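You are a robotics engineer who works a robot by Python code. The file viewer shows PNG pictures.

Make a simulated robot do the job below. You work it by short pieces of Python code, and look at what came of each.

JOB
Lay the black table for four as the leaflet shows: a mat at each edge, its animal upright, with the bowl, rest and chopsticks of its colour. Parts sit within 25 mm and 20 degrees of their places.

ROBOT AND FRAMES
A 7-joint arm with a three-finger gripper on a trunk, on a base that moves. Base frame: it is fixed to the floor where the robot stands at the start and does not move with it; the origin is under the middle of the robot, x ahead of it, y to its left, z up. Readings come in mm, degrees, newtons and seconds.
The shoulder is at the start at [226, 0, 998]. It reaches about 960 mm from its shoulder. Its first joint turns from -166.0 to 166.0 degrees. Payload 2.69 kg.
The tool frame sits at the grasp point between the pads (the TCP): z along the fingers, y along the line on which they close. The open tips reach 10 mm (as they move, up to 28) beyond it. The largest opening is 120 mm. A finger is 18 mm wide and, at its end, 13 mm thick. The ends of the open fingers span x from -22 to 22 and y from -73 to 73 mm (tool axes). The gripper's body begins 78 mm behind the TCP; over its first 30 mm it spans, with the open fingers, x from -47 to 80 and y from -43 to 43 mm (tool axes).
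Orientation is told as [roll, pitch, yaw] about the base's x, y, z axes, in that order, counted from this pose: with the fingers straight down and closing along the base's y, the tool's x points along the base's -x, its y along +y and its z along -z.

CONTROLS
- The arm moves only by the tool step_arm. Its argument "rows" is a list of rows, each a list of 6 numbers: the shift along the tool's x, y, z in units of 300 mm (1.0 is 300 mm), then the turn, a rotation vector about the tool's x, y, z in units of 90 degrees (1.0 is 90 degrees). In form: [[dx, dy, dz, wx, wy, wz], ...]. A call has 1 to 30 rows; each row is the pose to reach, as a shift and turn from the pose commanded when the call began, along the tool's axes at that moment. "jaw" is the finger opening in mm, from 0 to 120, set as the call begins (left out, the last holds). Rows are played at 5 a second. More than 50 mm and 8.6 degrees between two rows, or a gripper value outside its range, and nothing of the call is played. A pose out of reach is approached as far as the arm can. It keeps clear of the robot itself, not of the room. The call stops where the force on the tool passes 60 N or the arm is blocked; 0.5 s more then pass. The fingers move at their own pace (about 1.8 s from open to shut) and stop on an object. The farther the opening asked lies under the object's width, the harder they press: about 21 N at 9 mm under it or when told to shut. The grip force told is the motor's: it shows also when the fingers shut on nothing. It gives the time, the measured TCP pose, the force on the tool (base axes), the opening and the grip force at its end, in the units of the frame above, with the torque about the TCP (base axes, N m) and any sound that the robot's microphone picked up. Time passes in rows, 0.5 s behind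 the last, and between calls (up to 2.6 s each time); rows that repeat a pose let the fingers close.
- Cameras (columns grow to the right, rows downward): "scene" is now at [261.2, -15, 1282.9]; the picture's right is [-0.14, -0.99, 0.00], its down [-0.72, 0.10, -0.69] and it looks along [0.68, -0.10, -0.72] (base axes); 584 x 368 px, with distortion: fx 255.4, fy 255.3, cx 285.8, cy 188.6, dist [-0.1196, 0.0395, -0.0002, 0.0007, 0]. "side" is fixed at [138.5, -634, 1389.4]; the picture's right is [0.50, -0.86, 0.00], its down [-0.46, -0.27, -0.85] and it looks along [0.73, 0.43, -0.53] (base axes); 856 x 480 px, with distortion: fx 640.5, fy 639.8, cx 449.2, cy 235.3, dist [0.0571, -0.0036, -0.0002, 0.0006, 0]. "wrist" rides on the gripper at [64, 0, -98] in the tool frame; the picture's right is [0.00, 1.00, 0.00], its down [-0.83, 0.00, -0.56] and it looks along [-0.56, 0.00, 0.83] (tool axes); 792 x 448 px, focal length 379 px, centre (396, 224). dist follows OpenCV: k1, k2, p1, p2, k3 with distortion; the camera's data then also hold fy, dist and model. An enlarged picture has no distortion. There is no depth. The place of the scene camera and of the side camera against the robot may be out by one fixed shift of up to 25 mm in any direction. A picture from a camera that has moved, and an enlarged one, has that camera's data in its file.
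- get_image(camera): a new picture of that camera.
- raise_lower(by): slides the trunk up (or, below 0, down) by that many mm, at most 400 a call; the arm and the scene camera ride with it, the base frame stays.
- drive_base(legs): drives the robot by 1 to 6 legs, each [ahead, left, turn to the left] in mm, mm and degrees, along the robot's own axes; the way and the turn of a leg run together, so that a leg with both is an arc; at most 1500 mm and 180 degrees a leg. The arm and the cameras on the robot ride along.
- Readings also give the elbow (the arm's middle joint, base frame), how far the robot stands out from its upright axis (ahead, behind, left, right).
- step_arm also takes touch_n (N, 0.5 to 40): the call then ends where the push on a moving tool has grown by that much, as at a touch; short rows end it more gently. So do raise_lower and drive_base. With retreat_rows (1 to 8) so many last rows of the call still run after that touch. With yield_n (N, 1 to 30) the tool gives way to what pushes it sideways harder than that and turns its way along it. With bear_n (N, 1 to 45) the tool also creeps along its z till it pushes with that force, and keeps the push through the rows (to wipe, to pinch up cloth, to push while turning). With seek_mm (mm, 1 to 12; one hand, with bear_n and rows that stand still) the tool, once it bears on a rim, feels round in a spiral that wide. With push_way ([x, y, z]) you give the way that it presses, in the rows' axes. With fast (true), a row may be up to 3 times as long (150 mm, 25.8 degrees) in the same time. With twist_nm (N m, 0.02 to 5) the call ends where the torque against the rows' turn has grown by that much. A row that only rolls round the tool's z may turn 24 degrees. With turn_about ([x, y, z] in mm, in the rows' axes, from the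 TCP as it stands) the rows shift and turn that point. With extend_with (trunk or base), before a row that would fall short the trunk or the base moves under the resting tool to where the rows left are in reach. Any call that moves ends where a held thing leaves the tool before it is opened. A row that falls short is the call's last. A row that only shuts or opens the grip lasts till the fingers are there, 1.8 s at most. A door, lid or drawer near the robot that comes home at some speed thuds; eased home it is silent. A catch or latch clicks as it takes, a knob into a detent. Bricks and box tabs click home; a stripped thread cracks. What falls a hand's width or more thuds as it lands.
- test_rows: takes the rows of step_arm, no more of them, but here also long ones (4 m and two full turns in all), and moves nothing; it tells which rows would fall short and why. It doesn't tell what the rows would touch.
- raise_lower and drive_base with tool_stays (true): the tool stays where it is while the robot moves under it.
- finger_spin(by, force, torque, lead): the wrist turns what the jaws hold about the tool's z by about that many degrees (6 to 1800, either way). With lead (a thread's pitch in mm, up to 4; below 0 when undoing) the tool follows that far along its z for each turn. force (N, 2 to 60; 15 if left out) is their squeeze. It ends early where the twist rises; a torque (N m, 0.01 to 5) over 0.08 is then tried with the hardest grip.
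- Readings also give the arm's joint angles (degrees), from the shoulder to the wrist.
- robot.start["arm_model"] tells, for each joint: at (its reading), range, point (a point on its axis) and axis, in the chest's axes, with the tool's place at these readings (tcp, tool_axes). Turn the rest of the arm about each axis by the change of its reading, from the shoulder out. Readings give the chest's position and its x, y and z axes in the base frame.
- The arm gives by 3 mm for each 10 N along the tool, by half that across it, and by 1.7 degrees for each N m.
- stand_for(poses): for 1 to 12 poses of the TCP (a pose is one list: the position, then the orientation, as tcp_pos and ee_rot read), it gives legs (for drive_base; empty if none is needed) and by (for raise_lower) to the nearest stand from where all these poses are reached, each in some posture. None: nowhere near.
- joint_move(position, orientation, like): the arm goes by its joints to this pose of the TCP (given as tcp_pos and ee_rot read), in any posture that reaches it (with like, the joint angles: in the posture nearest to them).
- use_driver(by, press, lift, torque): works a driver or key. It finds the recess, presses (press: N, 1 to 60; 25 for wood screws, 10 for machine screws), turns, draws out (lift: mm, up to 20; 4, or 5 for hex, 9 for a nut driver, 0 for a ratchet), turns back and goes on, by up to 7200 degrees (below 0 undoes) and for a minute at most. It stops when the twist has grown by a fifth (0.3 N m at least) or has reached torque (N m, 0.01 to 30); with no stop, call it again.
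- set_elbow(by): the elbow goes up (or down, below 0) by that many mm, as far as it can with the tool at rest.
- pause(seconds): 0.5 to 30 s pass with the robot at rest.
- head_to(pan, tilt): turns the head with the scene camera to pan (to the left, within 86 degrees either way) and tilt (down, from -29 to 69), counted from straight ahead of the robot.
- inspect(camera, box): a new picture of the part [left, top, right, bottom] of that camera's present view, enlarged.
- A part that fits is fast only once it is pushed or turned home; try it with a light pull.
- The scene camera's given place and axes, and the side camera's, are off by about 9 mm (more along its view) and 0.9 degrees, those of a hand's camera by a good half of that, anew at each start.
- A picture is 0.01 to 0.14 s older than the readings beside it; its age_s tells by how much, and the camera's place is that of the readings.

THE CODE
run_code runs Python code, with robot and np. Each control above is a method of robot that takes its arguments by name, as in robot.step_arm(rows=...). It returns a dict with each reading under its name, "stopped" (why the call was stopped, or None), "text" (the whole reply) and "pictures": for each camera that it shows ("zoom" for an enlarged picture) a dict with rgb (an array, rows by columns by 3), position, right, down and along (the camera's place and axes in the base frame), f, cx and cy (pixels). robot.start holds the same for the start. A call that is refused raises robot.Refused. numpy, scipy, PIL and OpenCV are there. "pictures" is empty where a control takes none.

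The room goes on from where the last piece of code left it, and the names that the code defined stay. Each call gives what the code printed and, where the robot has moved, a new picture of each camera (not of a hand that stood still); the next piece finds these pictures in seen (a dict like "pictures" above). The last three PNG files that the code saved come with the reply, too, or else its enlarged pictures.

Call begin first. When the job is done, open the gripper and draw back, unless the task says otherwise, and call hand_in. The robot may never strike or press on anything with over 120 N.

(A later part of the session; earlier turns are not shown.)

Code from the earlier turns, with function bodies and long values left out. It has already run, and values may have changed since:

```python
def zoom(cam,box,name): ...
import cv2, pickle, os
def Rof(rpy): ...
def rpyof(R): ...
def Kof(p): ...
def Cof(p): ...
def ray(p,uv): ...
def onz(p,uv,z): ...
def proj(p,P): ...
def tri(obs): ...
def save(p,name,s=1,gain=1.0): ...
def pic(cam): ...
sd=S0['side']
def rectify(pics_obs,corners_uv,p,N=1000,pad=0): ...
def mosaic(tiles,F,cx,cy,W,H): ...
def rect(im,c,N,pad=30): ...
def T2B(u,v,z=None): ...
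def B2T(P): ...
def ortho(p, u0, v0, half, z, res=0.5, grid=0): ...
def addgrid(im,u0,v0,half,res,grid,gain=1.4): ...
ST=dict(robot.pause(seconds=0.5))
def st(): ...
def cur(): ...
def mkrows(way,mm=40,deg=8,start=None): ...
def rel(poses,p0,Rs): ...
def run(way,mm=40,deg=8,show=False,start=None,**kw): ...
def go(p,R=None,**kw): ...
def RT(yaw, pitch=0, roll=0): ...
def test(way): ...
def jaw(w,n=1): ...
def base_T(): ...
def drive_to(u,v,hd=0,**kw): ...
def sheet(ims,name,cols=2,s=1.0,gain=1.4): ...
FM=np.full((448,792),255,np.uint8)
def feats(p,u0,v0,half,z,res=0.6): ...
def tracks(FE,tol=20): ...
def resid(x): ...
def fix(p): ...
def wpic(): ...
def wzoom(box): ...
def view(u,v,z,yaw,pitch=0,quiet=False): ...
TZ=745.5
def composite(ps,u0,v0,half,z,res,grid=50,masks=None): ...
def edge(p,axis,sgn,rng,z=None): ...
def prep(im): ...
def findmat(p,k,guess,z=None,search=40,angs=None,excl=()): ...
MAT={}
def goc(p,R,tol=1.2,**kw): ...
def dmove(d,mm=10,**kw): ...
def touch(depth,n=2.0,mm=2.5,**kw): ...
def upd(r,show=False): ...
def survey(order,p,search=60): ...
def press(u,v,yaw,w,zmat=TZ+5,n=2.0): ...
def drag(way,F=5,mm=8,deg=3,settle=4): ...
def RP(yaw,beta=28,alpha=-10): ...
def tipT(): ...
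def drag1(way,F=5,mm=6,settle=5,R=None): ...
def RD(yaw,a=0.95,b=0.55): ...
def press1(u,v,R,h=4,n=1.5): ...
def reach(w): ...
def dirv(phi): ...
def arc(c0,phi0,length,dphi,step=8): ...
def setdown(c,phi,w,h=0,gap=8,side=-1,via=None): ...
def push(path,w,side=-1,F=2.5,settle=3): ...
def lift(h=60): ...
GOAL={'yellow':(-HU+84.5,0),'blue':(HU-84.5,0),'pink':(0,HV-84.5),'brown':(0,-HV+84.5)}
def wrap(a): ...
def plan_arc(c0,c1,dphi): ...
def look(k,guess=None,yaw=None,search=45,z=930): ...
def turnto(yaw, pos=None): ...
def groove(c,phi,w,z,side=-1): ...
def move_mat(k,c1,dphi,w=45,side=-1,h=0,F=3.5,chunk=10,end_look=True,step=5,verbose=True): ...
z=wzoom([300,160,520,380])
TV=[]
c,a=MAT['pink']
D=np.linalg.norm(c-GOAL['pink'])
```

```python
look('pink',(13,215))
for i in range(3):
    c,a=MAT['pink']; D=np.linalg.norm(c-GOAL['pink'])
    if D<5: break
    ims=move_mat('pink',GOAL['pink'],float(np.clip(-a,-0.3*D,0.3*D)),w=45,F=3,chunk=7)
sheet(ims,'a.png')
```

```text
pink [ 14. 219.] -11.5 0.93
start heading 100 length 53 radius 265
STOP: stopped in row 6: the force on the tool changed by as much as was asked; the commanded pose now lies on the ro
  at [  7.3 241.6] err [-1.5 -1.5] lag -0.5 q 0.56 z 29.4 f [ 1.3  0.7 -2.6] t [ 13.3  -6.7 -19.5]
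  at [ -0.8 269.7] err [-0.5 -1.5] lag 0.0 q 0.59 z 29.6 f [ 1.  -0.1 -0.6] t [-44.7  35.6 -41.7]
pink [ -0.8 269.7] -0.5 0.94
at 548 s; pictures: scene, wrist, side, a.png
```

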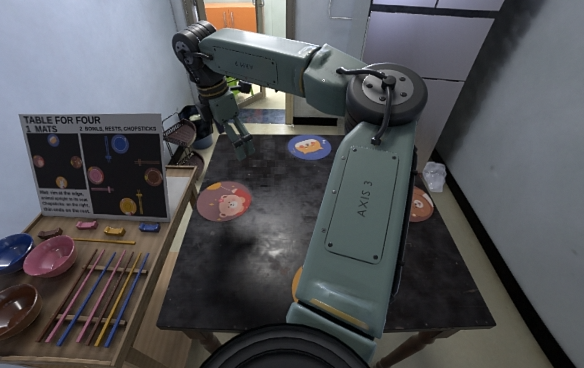

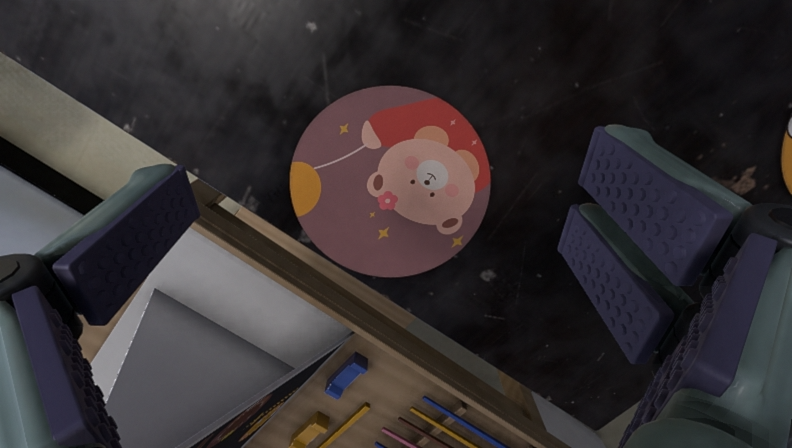

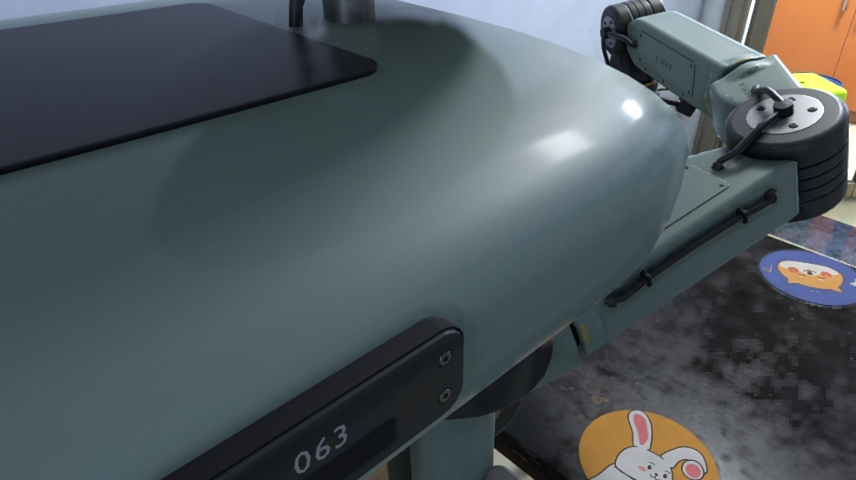

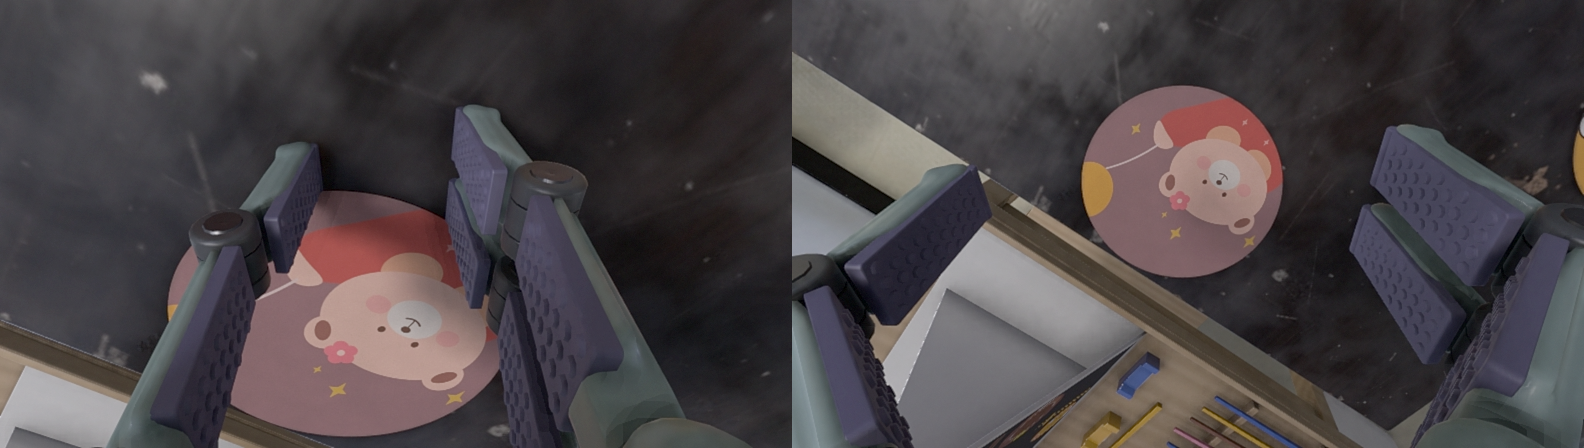

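```python
from scipy.optimize import minimize
from scipy.ndimage import map_coordinates
def T3(X): return np.r_[B2T(X),X[2]]
def trT(obs):
    X,e=tri(obs); return T3(X),e
print('rest blue',trT([(TV[0],(157,372)),(TV[1],(341,370)),(TV[2],(230,311)),(TV[3],(524,356))]))
print('rest yellow',trT([(TV[0],(255,358)),(TV[1],(439,355)),(TV[2],(333,297))]))
print('rest pink',trT([(TV[0],(350,376)),(TV[1],(532,373)),(TV[2],(434,315))]))
print('leaflet bottom right',trT([(TV[0],(113,391)),(TV[1],(293,387)),(TV[2],(182,338))]))
print('tray corner',trT([(TV[0],(42,12)),(TV[1],(270,11)),(TV[3],(214,245))]))
print('stick thick end',trT([(TV[0],(77,50)),(TV[1],(304,50)),(TV[3],(252,241))]))
print('stray thick end',trT([(TV[0],(183,327)),(TV[1],(369,324)),(TV[2],(256,264))]))
print('bowl floor',trT([(TV[0],(354,119)),(TV[1],(565,118)),(TV[3],(425,47))]))
def circ_score(prm,ps):
    u,v,z,r=prm; a=np.radians(np.arange(0,360,4)); tot=[]
    for p in ps:
        if 'lab' not in p: p['lab']=cv2.GaussianBlur(cv2.cvtColor((255*(p['rgb']/255.)**0.6).astype(np.uint8),cv2.COLOR_RGB2LAB).astype(np.float32),(0,0),0.8)
        c=T2B(u,v); vals=[]
        for rr in (r-1.0,r+1.0):
            uv=proj(p,np.c_[c[0]+rr*np.cos(a),c[1]+rr*np.sin(a),np.full(len(a),z)])
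            ok=(uv[:,0]>1)&(uv[:,0]<790)&(uv[:,1]>1)&(uv[:,1]<446)
            ok&=FM[np.clip(uv[:,1],0,447).astype(int),np.clip(uv[:,0],0,791).astype(int)]>0
            vals.append(np.stack([map_coordinates(p['lab'][...,i],[uv[:,1],uv[:,0]],order=1) for i in range(3)],1))
        d=np.linalg.norm((vals[0]-vals[1])*[0.6,1.5,1.5],axis=1)
        tot.append(np.sqrt(d[ok]).sum())
    return -sum(tot)
BOWL={}
for k,uv in (('brown',(349.5,115)),('yellow',(506,125)),('pink',(346,277)),('blue',(487,283))):
    best=None
    for z in (785,792,799,806):
        for r in (52,55):
            g=B2T(onz(TV[0],uv,z))
            x0=np.array([g[0],g[1],z,r])
            s=minimize(circ_score,x0,args=(TV,),method='Nelder-Mead',options=dict(initial_simplex=np.vstack([x0,x0+np.eye(4)*2]),xatol=0.1,fatol=0.1))
            if best is None or s.fun<best.fun: best=s
    BOWL[k]=best.x; print(k,best.x,round(best.fun))
```

```text
rest blue (array([-93.6, 470. , 730.7]), [0.2, 0.2, 0.7, 0.9])
rest yellow (array([-110.4,  568.9,  729.9]), [0.6, 1.0, 1.1])
rest pink (array([-92.6, 664.1, 732.4]), [0.7, 0.7, 0.8])
leaflet bottom right (array([-64.1, 416.6, 723.6]), [1.5, 3.0, 4.4])
tray corner (array([-423.7,  420.7,  729.1]), [1.6, 1.2, 0.9])
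stick thick end (array([-393.6,  447.9,  735.9]), [0.8, 0.9, 0.5])
stray thick end (array([-141. ,  497.9,  724.3]), [0.6, 1.2, 1.0])
bowl floor (array([-342.8,  670.7,  727.5]), [0.1, 0.7, 0.7])
brown [-343.8  670.5  774.    53.5] -943
yellow [-336.8  791.2  769.1   55.7] -1013
pink [-211.5  666.4  770.8   55.3] -1373
blue [-206.5  785.5  769.    55.6] -897
at 548 s; pictures: none, as the robot has not moved
```

```python
def on_v(p,uv,v0):
    d=ray(p,uv)[0]; o=np.array(p['position']); a=B2T(o)[1]; b=B2T(o+d)[1]-a
    return T3(o+d*(v0-a)/b)
print('leaflet',on_v(sd,(493,267),420),on_v(sd,(559,108),420), 'left',on_v(sd,(405,59),820),on_v(sd,(358,190),820))
ims=[]
for p in (TV[0],TV[1],TV[2],TV[3]):
    im=ortho(p,-270,720,150,769.5,0.5,50)
    for k,b in BOWL.items(): cv2.circle(im,(int(300+(720-b[1])*2),int(300+(-270-b[0])*2)),111,(255,255,255),1)
    ims.append(im)
sheet(ims,'a.png',2,1,1)
save(composite(TV,-240,630,230,730,0.4),'b.png')
```

```text
leaflet [-71.7 420.  738.2] [ 80.8 420.  992.6] left [ 84.6 820.  989.6] [-62.5 820.  737.2]
at 548 s; pictures: a.png, b.png
```

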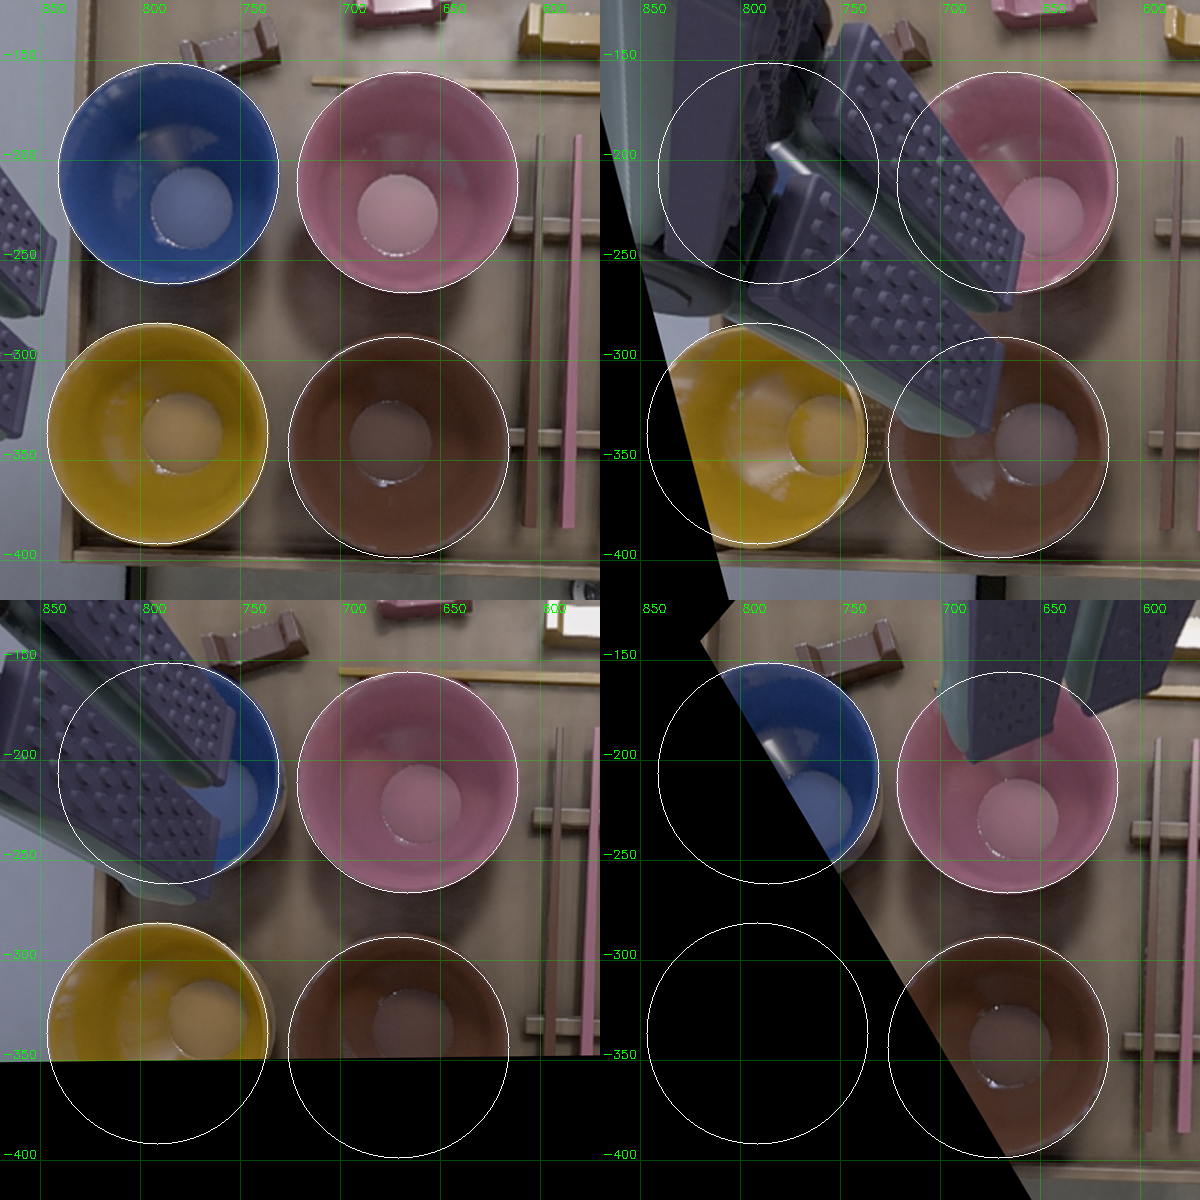

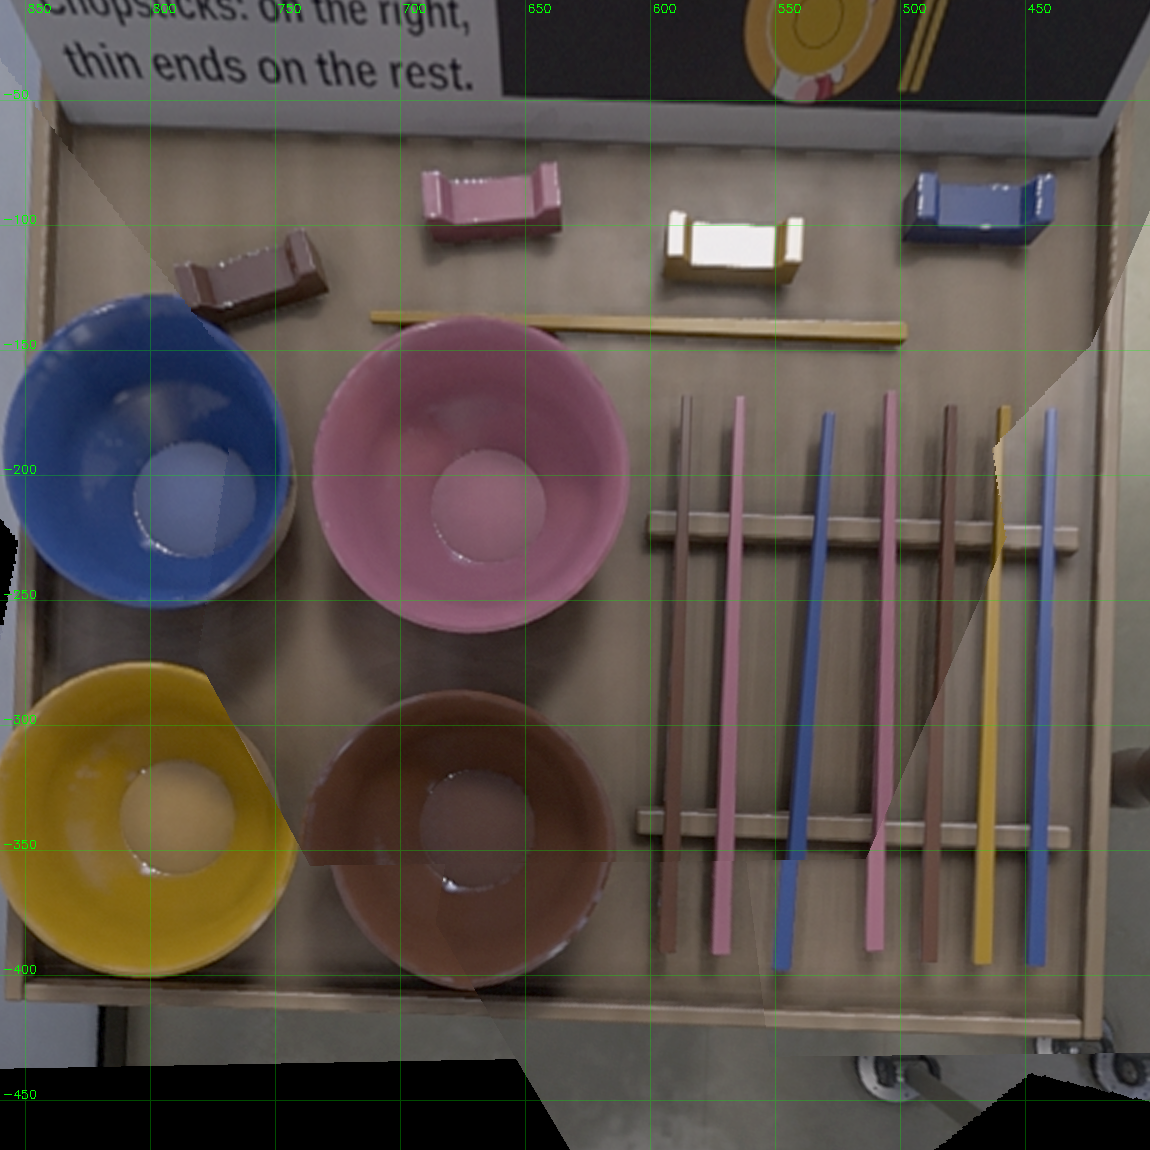

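```python
BOWL['brown']=np.array([-343.,671,769.5,55.5])
turnto(-50,T2B(-200,250,960))
drive_to(-645,150,0)
def fitbowl(ps,g,z=769.5,r=55.5):
    x0=np.array(g[:2],float); f=lambda x: circ_score([x[0],x[1],z,r],ps)
    b=min((f(x0+[i,j]),i,j) for i in range(-9,10,2) for j in range(-9,10,2)); x0=x0+b[1:]
    s=minimize(f,x0,method='Nelder-Mead',options=dict(initial_simplex=np.vstack([x0,x0+np.eye(2)]),xatol=0.1,fatol=0.1))
    return s.x,round(s.fun)
def drawcirc(p,c,z,r,col=(255,255,255)):
    im=(255*(p['rgb']/255.)**0.7).astype(np.uint8); a=np.radians(np.arange(0,360,6)); cb=T2B(c[0],c[1])
    for q in proj(p,np.c_[cb[0]+r*np.cos(a),cb[1]+r*np.sin(a),np.full(len(a),z)]): cv2.circle(im,(int(round(q[0])),int(round(q[1]))),1,col,-1)
    return im
def hover_bowl(k,yaw):
    b=BOWL[k]; turnto(yaw,T2B(b[0],b[1],900)); goc(T2B(b[0],b[1],830),RT(yaw),jaw=120.); upd(robot.pause(seconds=0.5))
    p=wpic(); c,sc=fitbowl([p],b); print(k,'fit',c,sc,'was',b[:2]); st()
    return c,drawcirc(p,c,769.5,55.5)
c,im=hover_bowl('brown',-50); save(im,'a.png',1.5)
```

```text
base (array([-641.5,  149.3]), np.float64(0.120000000000001)) [611.0, 306.0, 306.0, 306.0]
brown fit [-341.4  668.2] -322 was [-343.  671.]
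T [-343.4  669.5] z 829.9 rpy [0.0, 0.1, -65.1] Tyaw -49.9 F [-0.6, -0.3, -0.2] op 119.9 ff 0.0 q [-32.7, 104.2, -92.9, 97.8, -76.2, 85.2, -0.6] elb [-140.7  371.8] 1083.6
at 560 s; pictures: scene, wrist, side, a.png
```

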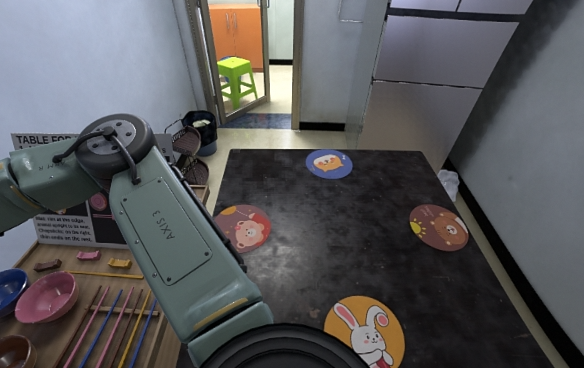

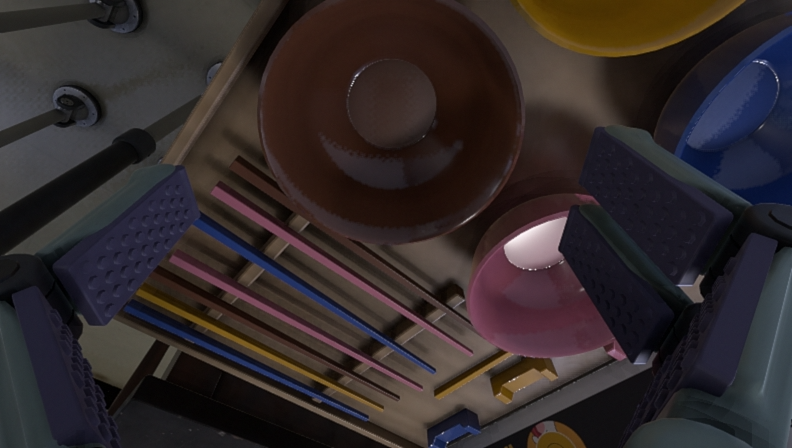

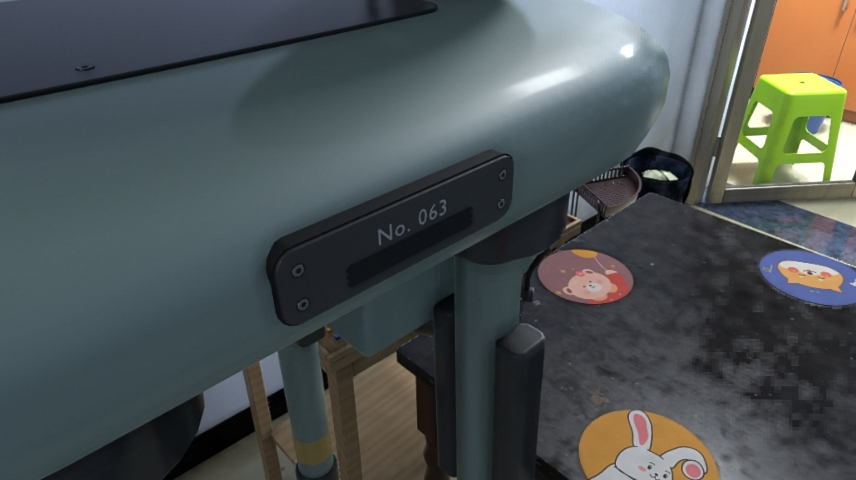

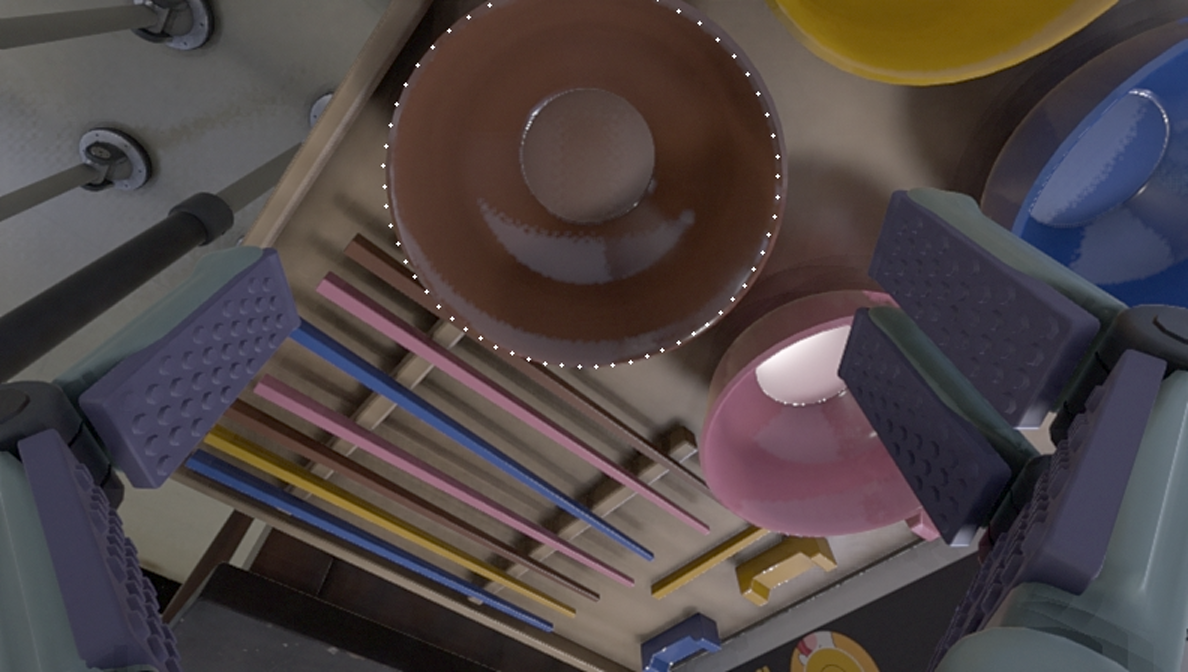

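```python
def grab_bowl(c,yaw):
    R=RT(yaw); goc(T2B(c[0],c[1],790),R,mm=15,tol=0.9)
    r=go(T2B(c[0],c[1],766),R,mm=3,touch_n=2.5); st()
    if r['stopped']: return False
    jaw(104,6); st(); a=wpic()
    z0=ST['tcp_pos'][2]
    dmove([0,0,15],mm=3); upd(robot.pause(seconds=0.6)); print('lifted',ST['mean force'],ST['opening'],ST['finger_force'])
    return z0
ZG=grab_bowl((-341.5,670.3),-50)
```

```text
T [-340.7  670.1] z 764.3 rpy [0.0, -0.1, -65.5] Tyaw -50.3 F [-0.5, 1.4, 0.1] op 119.9 ff 0.0 q [-33.3, 99.8, -98.3, 98.6, -81.5, 80.5, 0.6] elb [-136.   376.8] 1054.7
T [-340.9  670. ] z 764.3 rpy [0.0, -0.1, -65.5] Tyaw -50.3 F [-0.2, -0.3, 0.4] op 105.9 ff 4.0 q [-33.3, 99.8, -98.2, 98.6, -81.5, 80.5, 0.6] elb [-136.   376.8] 1054.7
lifted [-0.03, 0.03, -1.49] 105.9 4.4
at 568 s; pictures: scene, wrist, side
```

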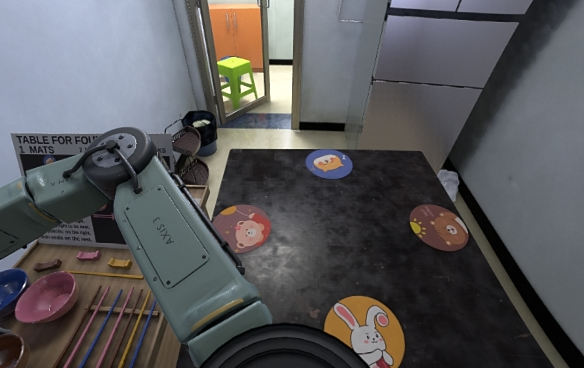

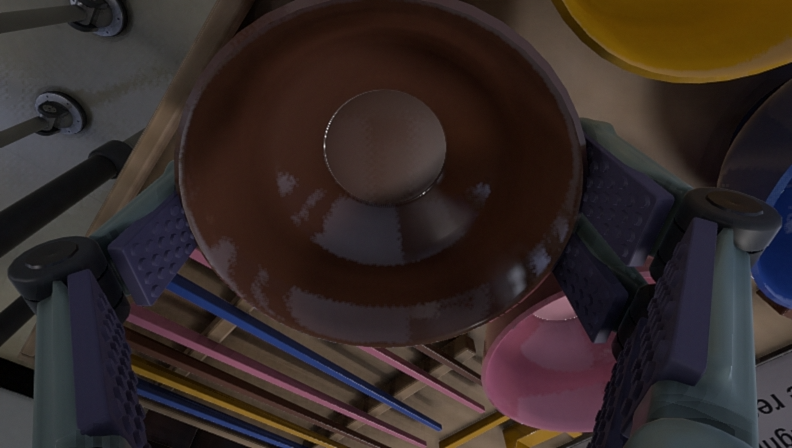

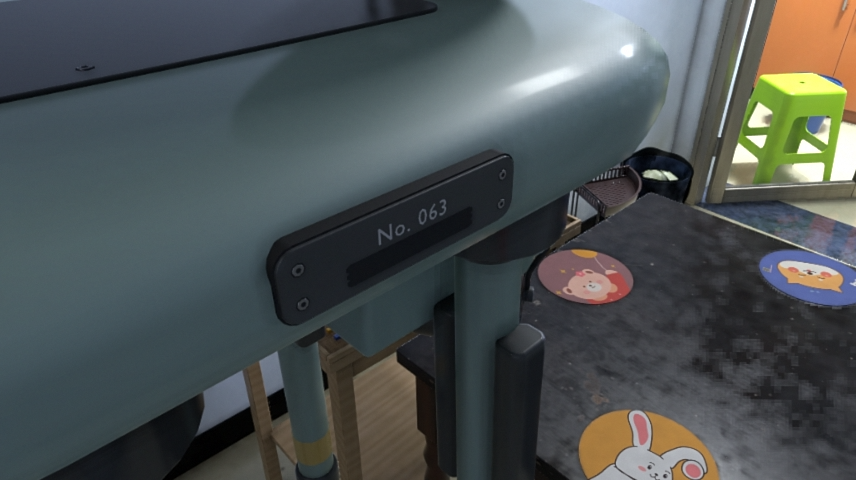

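```python
jaw(100,5); st(); a=wpic()
def held_bowl():
    p=wpic(); P,R=cur(); c,sc=fitbowl([p],B2T(P),z=P[2]+5.2,r=55.8); return c-B2T(P),sc,drawcirc(p,c,P[2]+5.2,55.8)
dmove([0,0,105],mm=15)
R=RT(-50)
run([(T2B(-250,420,885),R),(T2B(-100,100,885),R),(T2B(*GOAL['brown'],860),R)],mm=25,deg=5,show=True)
goc(T2B(*GOAL['brown'],820),R,mm=10); upd(robot.pause(seconds=0.6)); print(ST['mean force'])
d,sc,im=held_bowl(); print(d,sc); sheet([a,im],'a.png',2,1,1)
```

```text
T [-342.1  670. ] z 781.3 rpy [0.0, -0.1, -65.5] Tyaw -50.3 F [0.2, 0.2, -2.1] op 105.9 ff 11.5 q [-33.1, 101.0, -97.0, 98.7, -80.2, 81.7, 0.5] elb [-137.1  374.6] 1062.6
T [   6.4 -268.4] z 859.1 rpy [-0.3, 0.1, -64.9] Tyaw -49.7 F [-0.8, 0.2, -1.4] op 105.9 ff 11.7 q [83.9, 97.4, -84.4, 77.7, -84.2, 97.3, -135.8] elb [-343.2 -200.9] 1047.6
[-0.28, 0.05, -1.44]
[-0.8 -0.8] -307
at 584 s; pictures: scene, wrist, side, a.png
```

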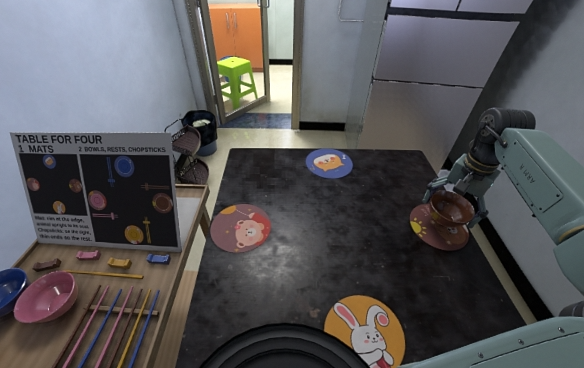

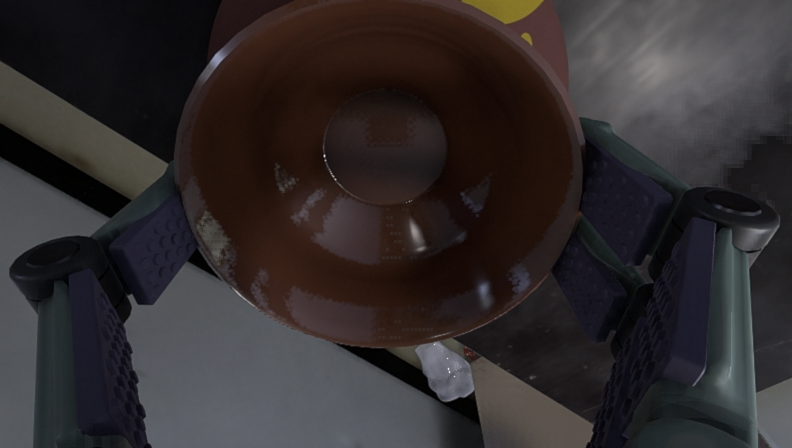

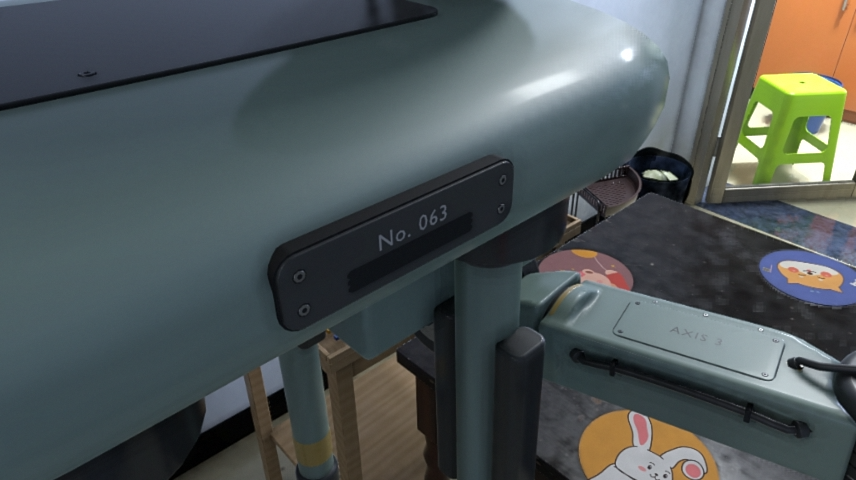

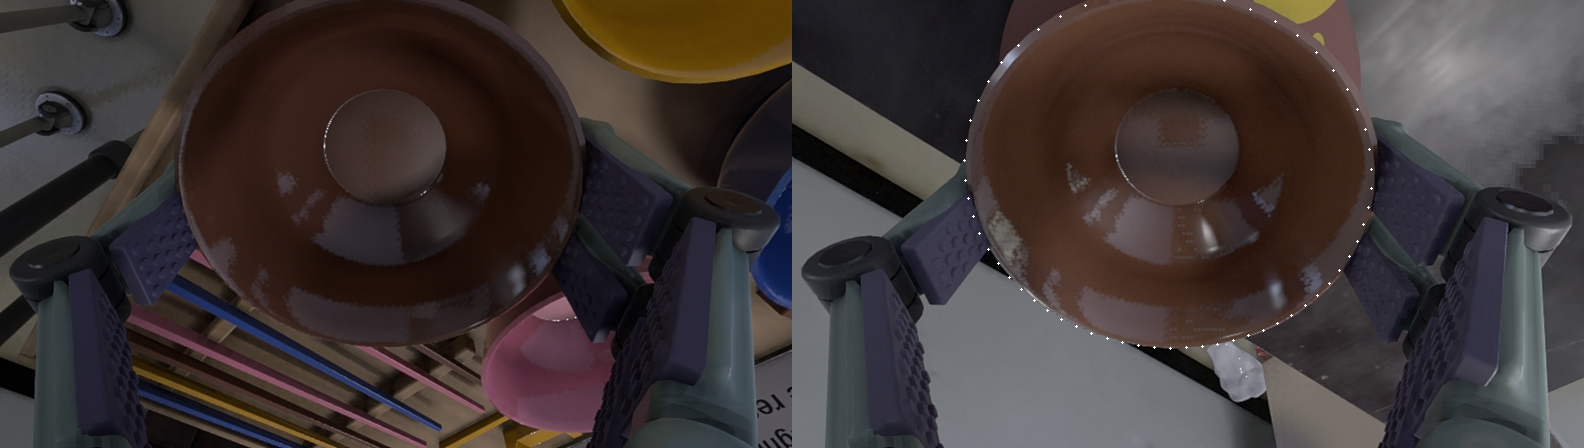

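```python
def set_bowl(k,yaw):
    R=RT(yaw); g=(np.array(GOAL[k])+MAT[k][0])/2
    goc(T2B(g[0],g[1],804),R,mm=6)
    r=touch(20,2.0,mm=1.0); upd(robot.pause(seconds=0.6)); z=ST['tcp_pos'][2]; print('touch z',z,ST['mean force'])
    for i in range(3):
        if ST['mean force'][2]>-0.5: break
        dmove([0,0,-0.7]); upd(robot.pause(seconds=0.6)); print(' z',ST['tcp_pos'][2],ST['mean force'])
    if ST['mean force'][2]<-0.7: print('not down'); return None
    jaw(120,5); dmove([0,0,30],mm=6); dmove([0,0,45],mm=20); upd(robot.pause(seconds=0.5))
    p=wpic(); c,sc=fitbowl([p],g,z=TZ+2+51.5,r=55.8); print('bowl at',c,sc); return drawcirc(p,c,TZ+53.5,55.8)
im=set_bowl('brown',-50); save(im,'a.png')
```

```text
STOP: stopped in row 13: the force on the tool changed by as much as was asked; the commanded pose now lies on the r
touch z 794.3 [0.23, -0.05, -1.29]
 z 794.3 [0.08, -0.17, -0.8]
 z 794.2 [-0.61, -0.26, 1.99]
bowl at [  -1. -271.] -352
at 597 s; pictures: scene, wrist, side, a.png
```

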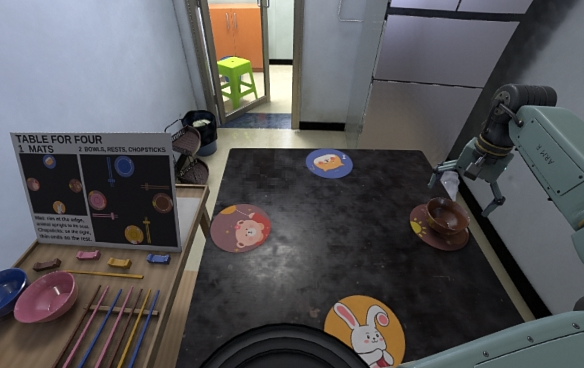

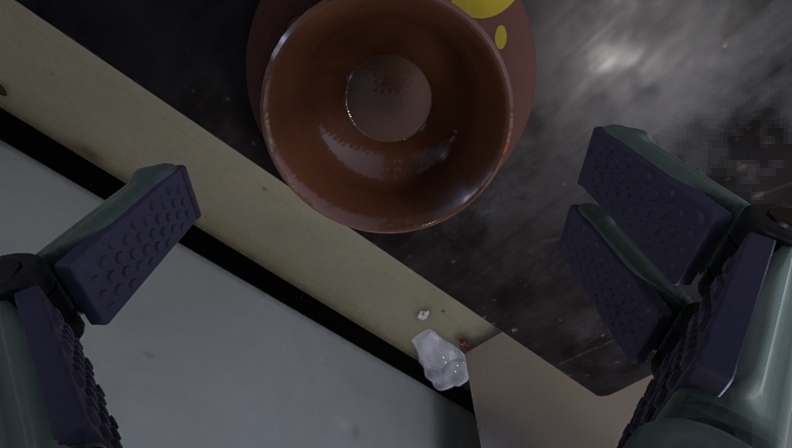

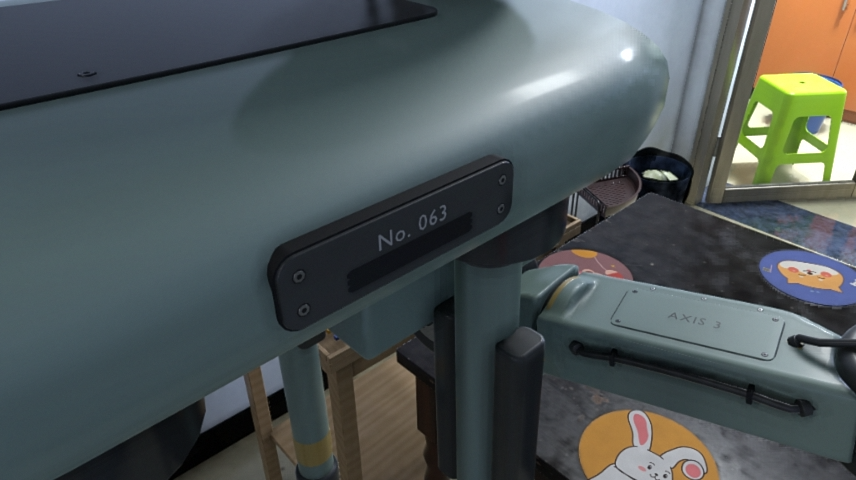

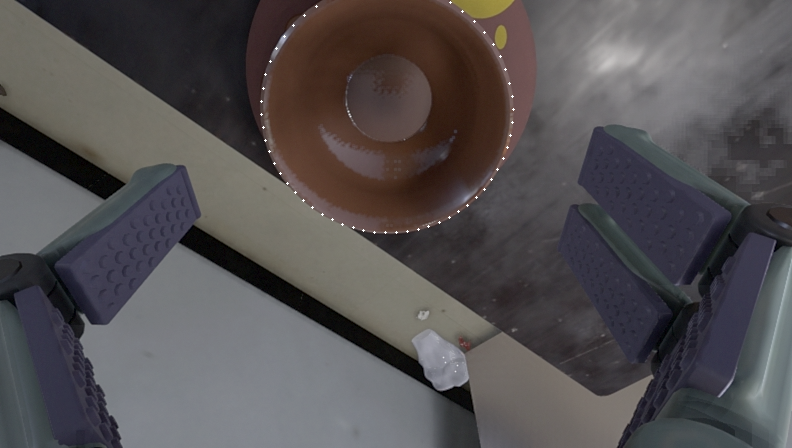

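```python
run([(T2B(-50,-100,900),RT(-60)),(T2B(-230,400,900),RT(-90))],mm=40)
c,im=hover_bowl('pink',-90); save(im,'a.png')
assert np.linalg.norm(c-BOWL['pink'][:2])<4
ZG=grab_bowl((c+BOWL['pink'][:2])/2,-90)
if ZG: jaw(100,4); st()
```

```text
pink fit [-212.5  664.5] -381 was [-211.5  666.4]
T [-210.8  668.3] z 828.8 rpy [-0.1, 0.2, -104.8] Tyaw -89.6 F [0.2, -0.1, 0.9] op 119.5 ff 0.1 q [-22.9, 104.4, -94.4, 90.3, -75.6, 85.5, 21.6] elb [-106.9  318.4] 1083.3
T [-212.  665.] z 765.1 rpy [-0.2, 0.0, -105.3] Tyaw -90.1 F [-0.3, -0.1, 0.3] op 119.5 ff 0.0 q [-23.1, 99.9, -99.0, 91.7, -80.2, 80.7, 23.3] elb [-101.2  323.5] 1051.6
T [-212.1  665. ] z 765.4 rpy [-0.2, 0.0, -105.3] Tyaw -90.1 F [-0.1, 1.3, 0.4] op 108.0 ff 8.6 q [-23.2, 100.0, -99.0, 91.7, -80.2, 80.7, 23.3] elb [-101.2  323.5] 1051.6
lifted [0.28, -0.09, -1.48] 108.0 8.4
T [-210.9  665.7] z 780.4 rpy [-0.2, 0.0, -105.3] Tyaw -90.1 F [-1.2, -1.6, -2.2] op 108.0 ff 16.1 q [-23.0, 101.1, -97.9, 91.6, -79.0, 81.8, 23.1] elb [-104.7  323.6] 1061.5
at 615 s; pictures: scene, wrist, side, a.png
```

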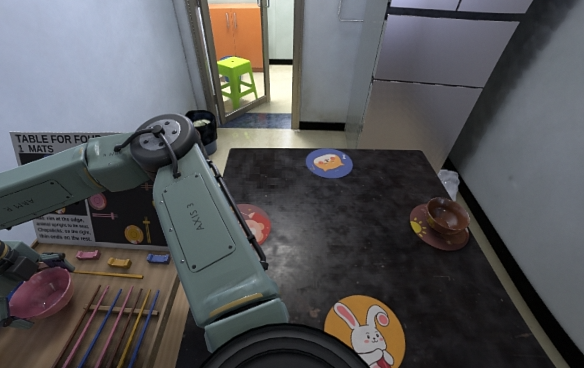

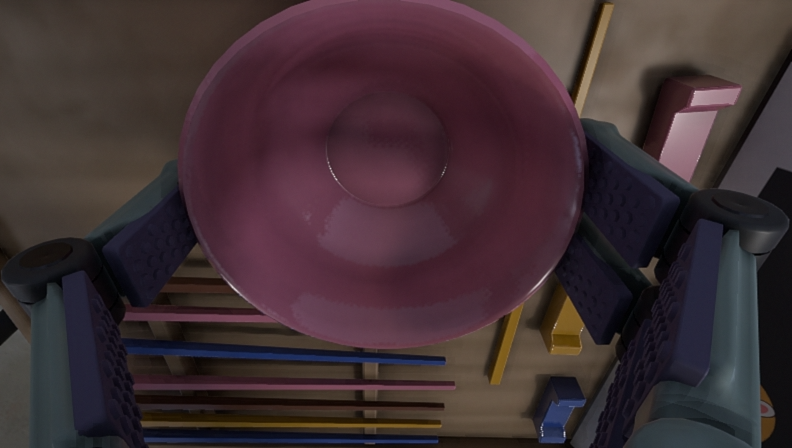

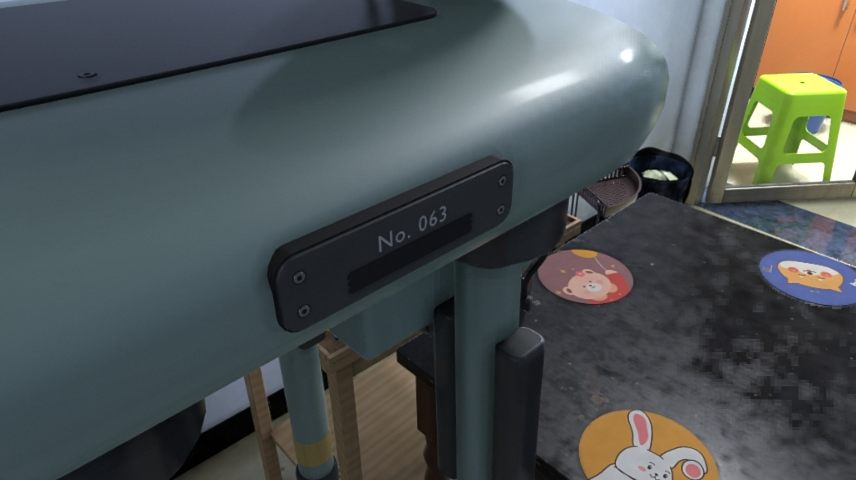

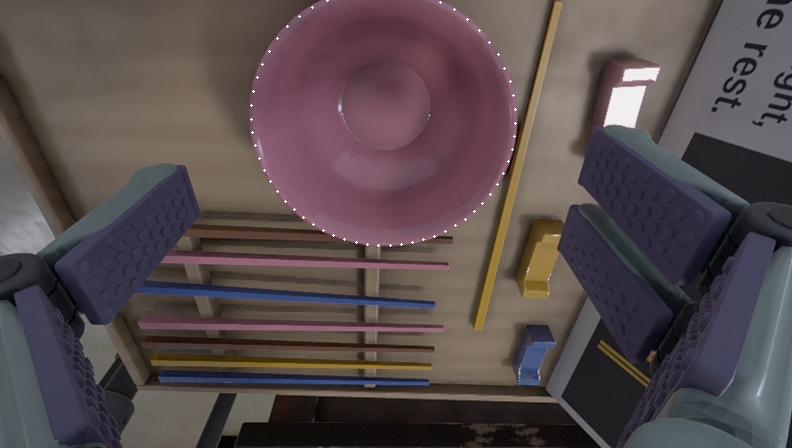

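```python
dmove([0,0,100],mm=15)
run([(T2B(-220,350,880),RT(-110)),(T2B(-120,260,870),RT(-140)),(T2B(*GOAL['pink'],850),RT(-140))],mm=25,deg=5,show=True)
im1=set_bowl('pink',-140)
run([(T2B(-150,260,900),RT(-100)),(T2B(-240,500,900),RT(-30))],mm=40)
c,im=hover_bowl('blue',-20); sheet([im1,im],'a.png',2,1,1)
```

```text
T [ -3.2 271.1] z 847.8 rpy [0.1, 0.3, -155.0] Tyaw -139.8 F [-0.2, -0.3, -1.0] op 108.0 ff 15.5 q [43.4, 100.9, -83.7, 116.7, -77.7, 90.5, 33.8] elb [-134.7  -65.2] 1072.0
STOP: stopped in row 12: the force on the tool changed by as much as was asked; the commanded pose now lies on the r
touch z 794.2 [-0.47, 0.2, 0.11]
bowl at [ -1.1 269.6] -454
blue fit [-204.8  782.6] -426 was [-206.5  785.5]
T [-206.4  786.1] z 830.3 rpy [0.1, 0.0, -35.4] Tyaw -20.2 F [-0.6, 0.3, 0.4] op 120.1 ff 0.0 q [-43.6, 96.8, -90.9, 55.9, -84.0, 92.9, -60.3] elb [-180.3  426.1] 1043.8
at 640 s; pictures: scene, wrist, side, a.png
```

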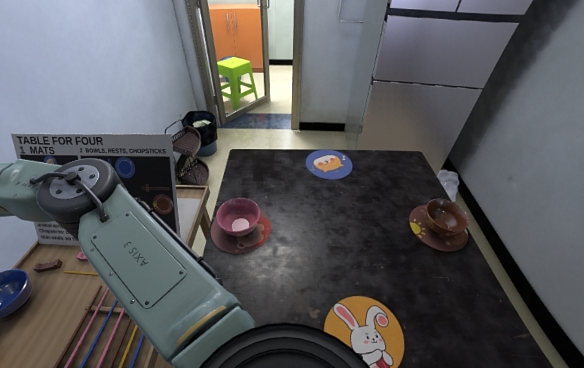

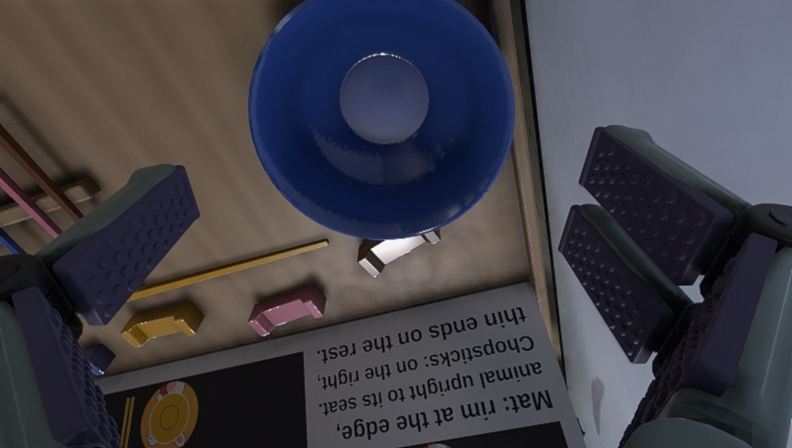

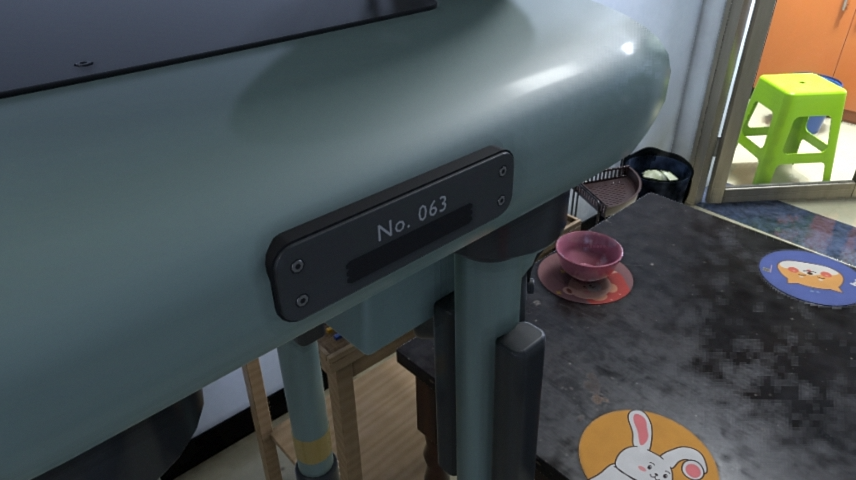

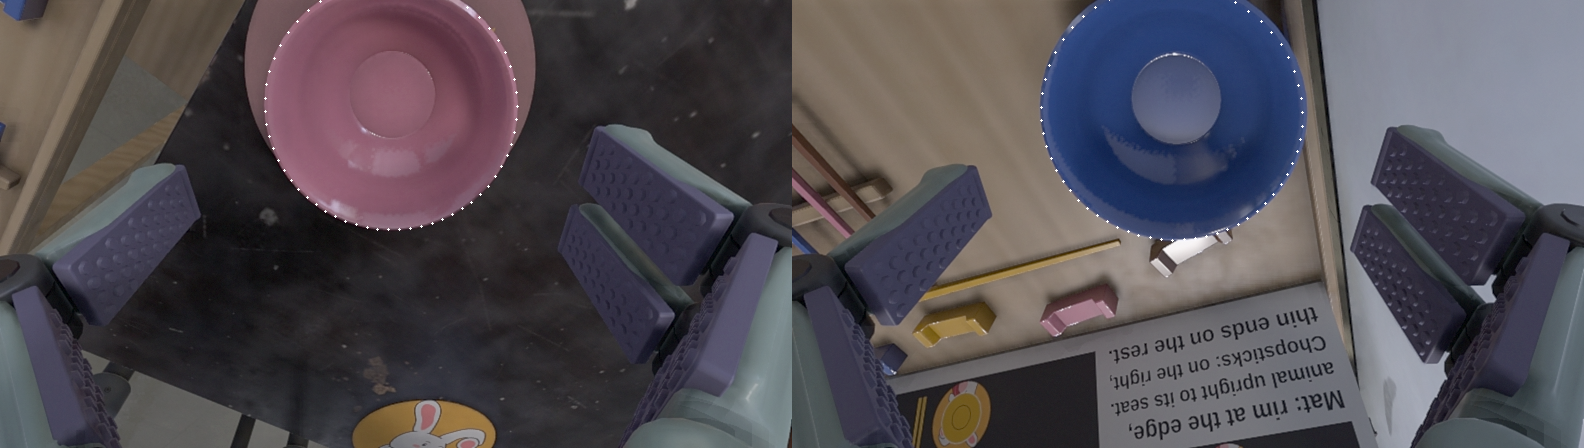

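```python
print(test([(T2B(-230,400,885),RT(-40)),(T2B(-50,60,885),RT(-60)),(T2B(268,2,850),RT(-70)),(T2B(268,2,790),RT(-70))]))
ZG=grab_bowl(c*0.75+BOWL['blue'][:2]*0.25,-20)
if ZG: jaw(100,4); st()
```

```text
every row is in reach
T [-204.8  782.4] z 766.1 rpy [0.2, 0.0, -34.9] Tyaw -19.7 F [-0.2, -0.9, 0.9] op 120.1 ff 0.1 q [-42.6, 92.0, -93.5, 58.0, -86.5, 87.9, -59.9] elb [-175.6  423.8] 1011.7
T [-205.4  783. ] z 765.2 rpy [0.2, 0.0, -34.9] Tyaw -19.7 F [0.2, 0.1, 0.5] op 105.5 ff 3.1 q [-42.6, 92.0, -93.6, 58.0, -86.5, 87.9, -59.9] elb [-175.6  423.8] 1011.7
lifted [-0.08, 0.03, -1.46] 105.5 3.2
T [-203.9  783.2] z 781.2 rpy [0.2, 0.0, -34.9] Tyaw -19.7 F [0.4, 0.7, -2.1] op 105.5 ff 11.8 q [-42.7, 93.2, -92.9, 57.6, -85.9, 89.1, -60.2] elb [-176.2  420.8] 1020.1
at 649 s; pictures: scene, wrist, side
```

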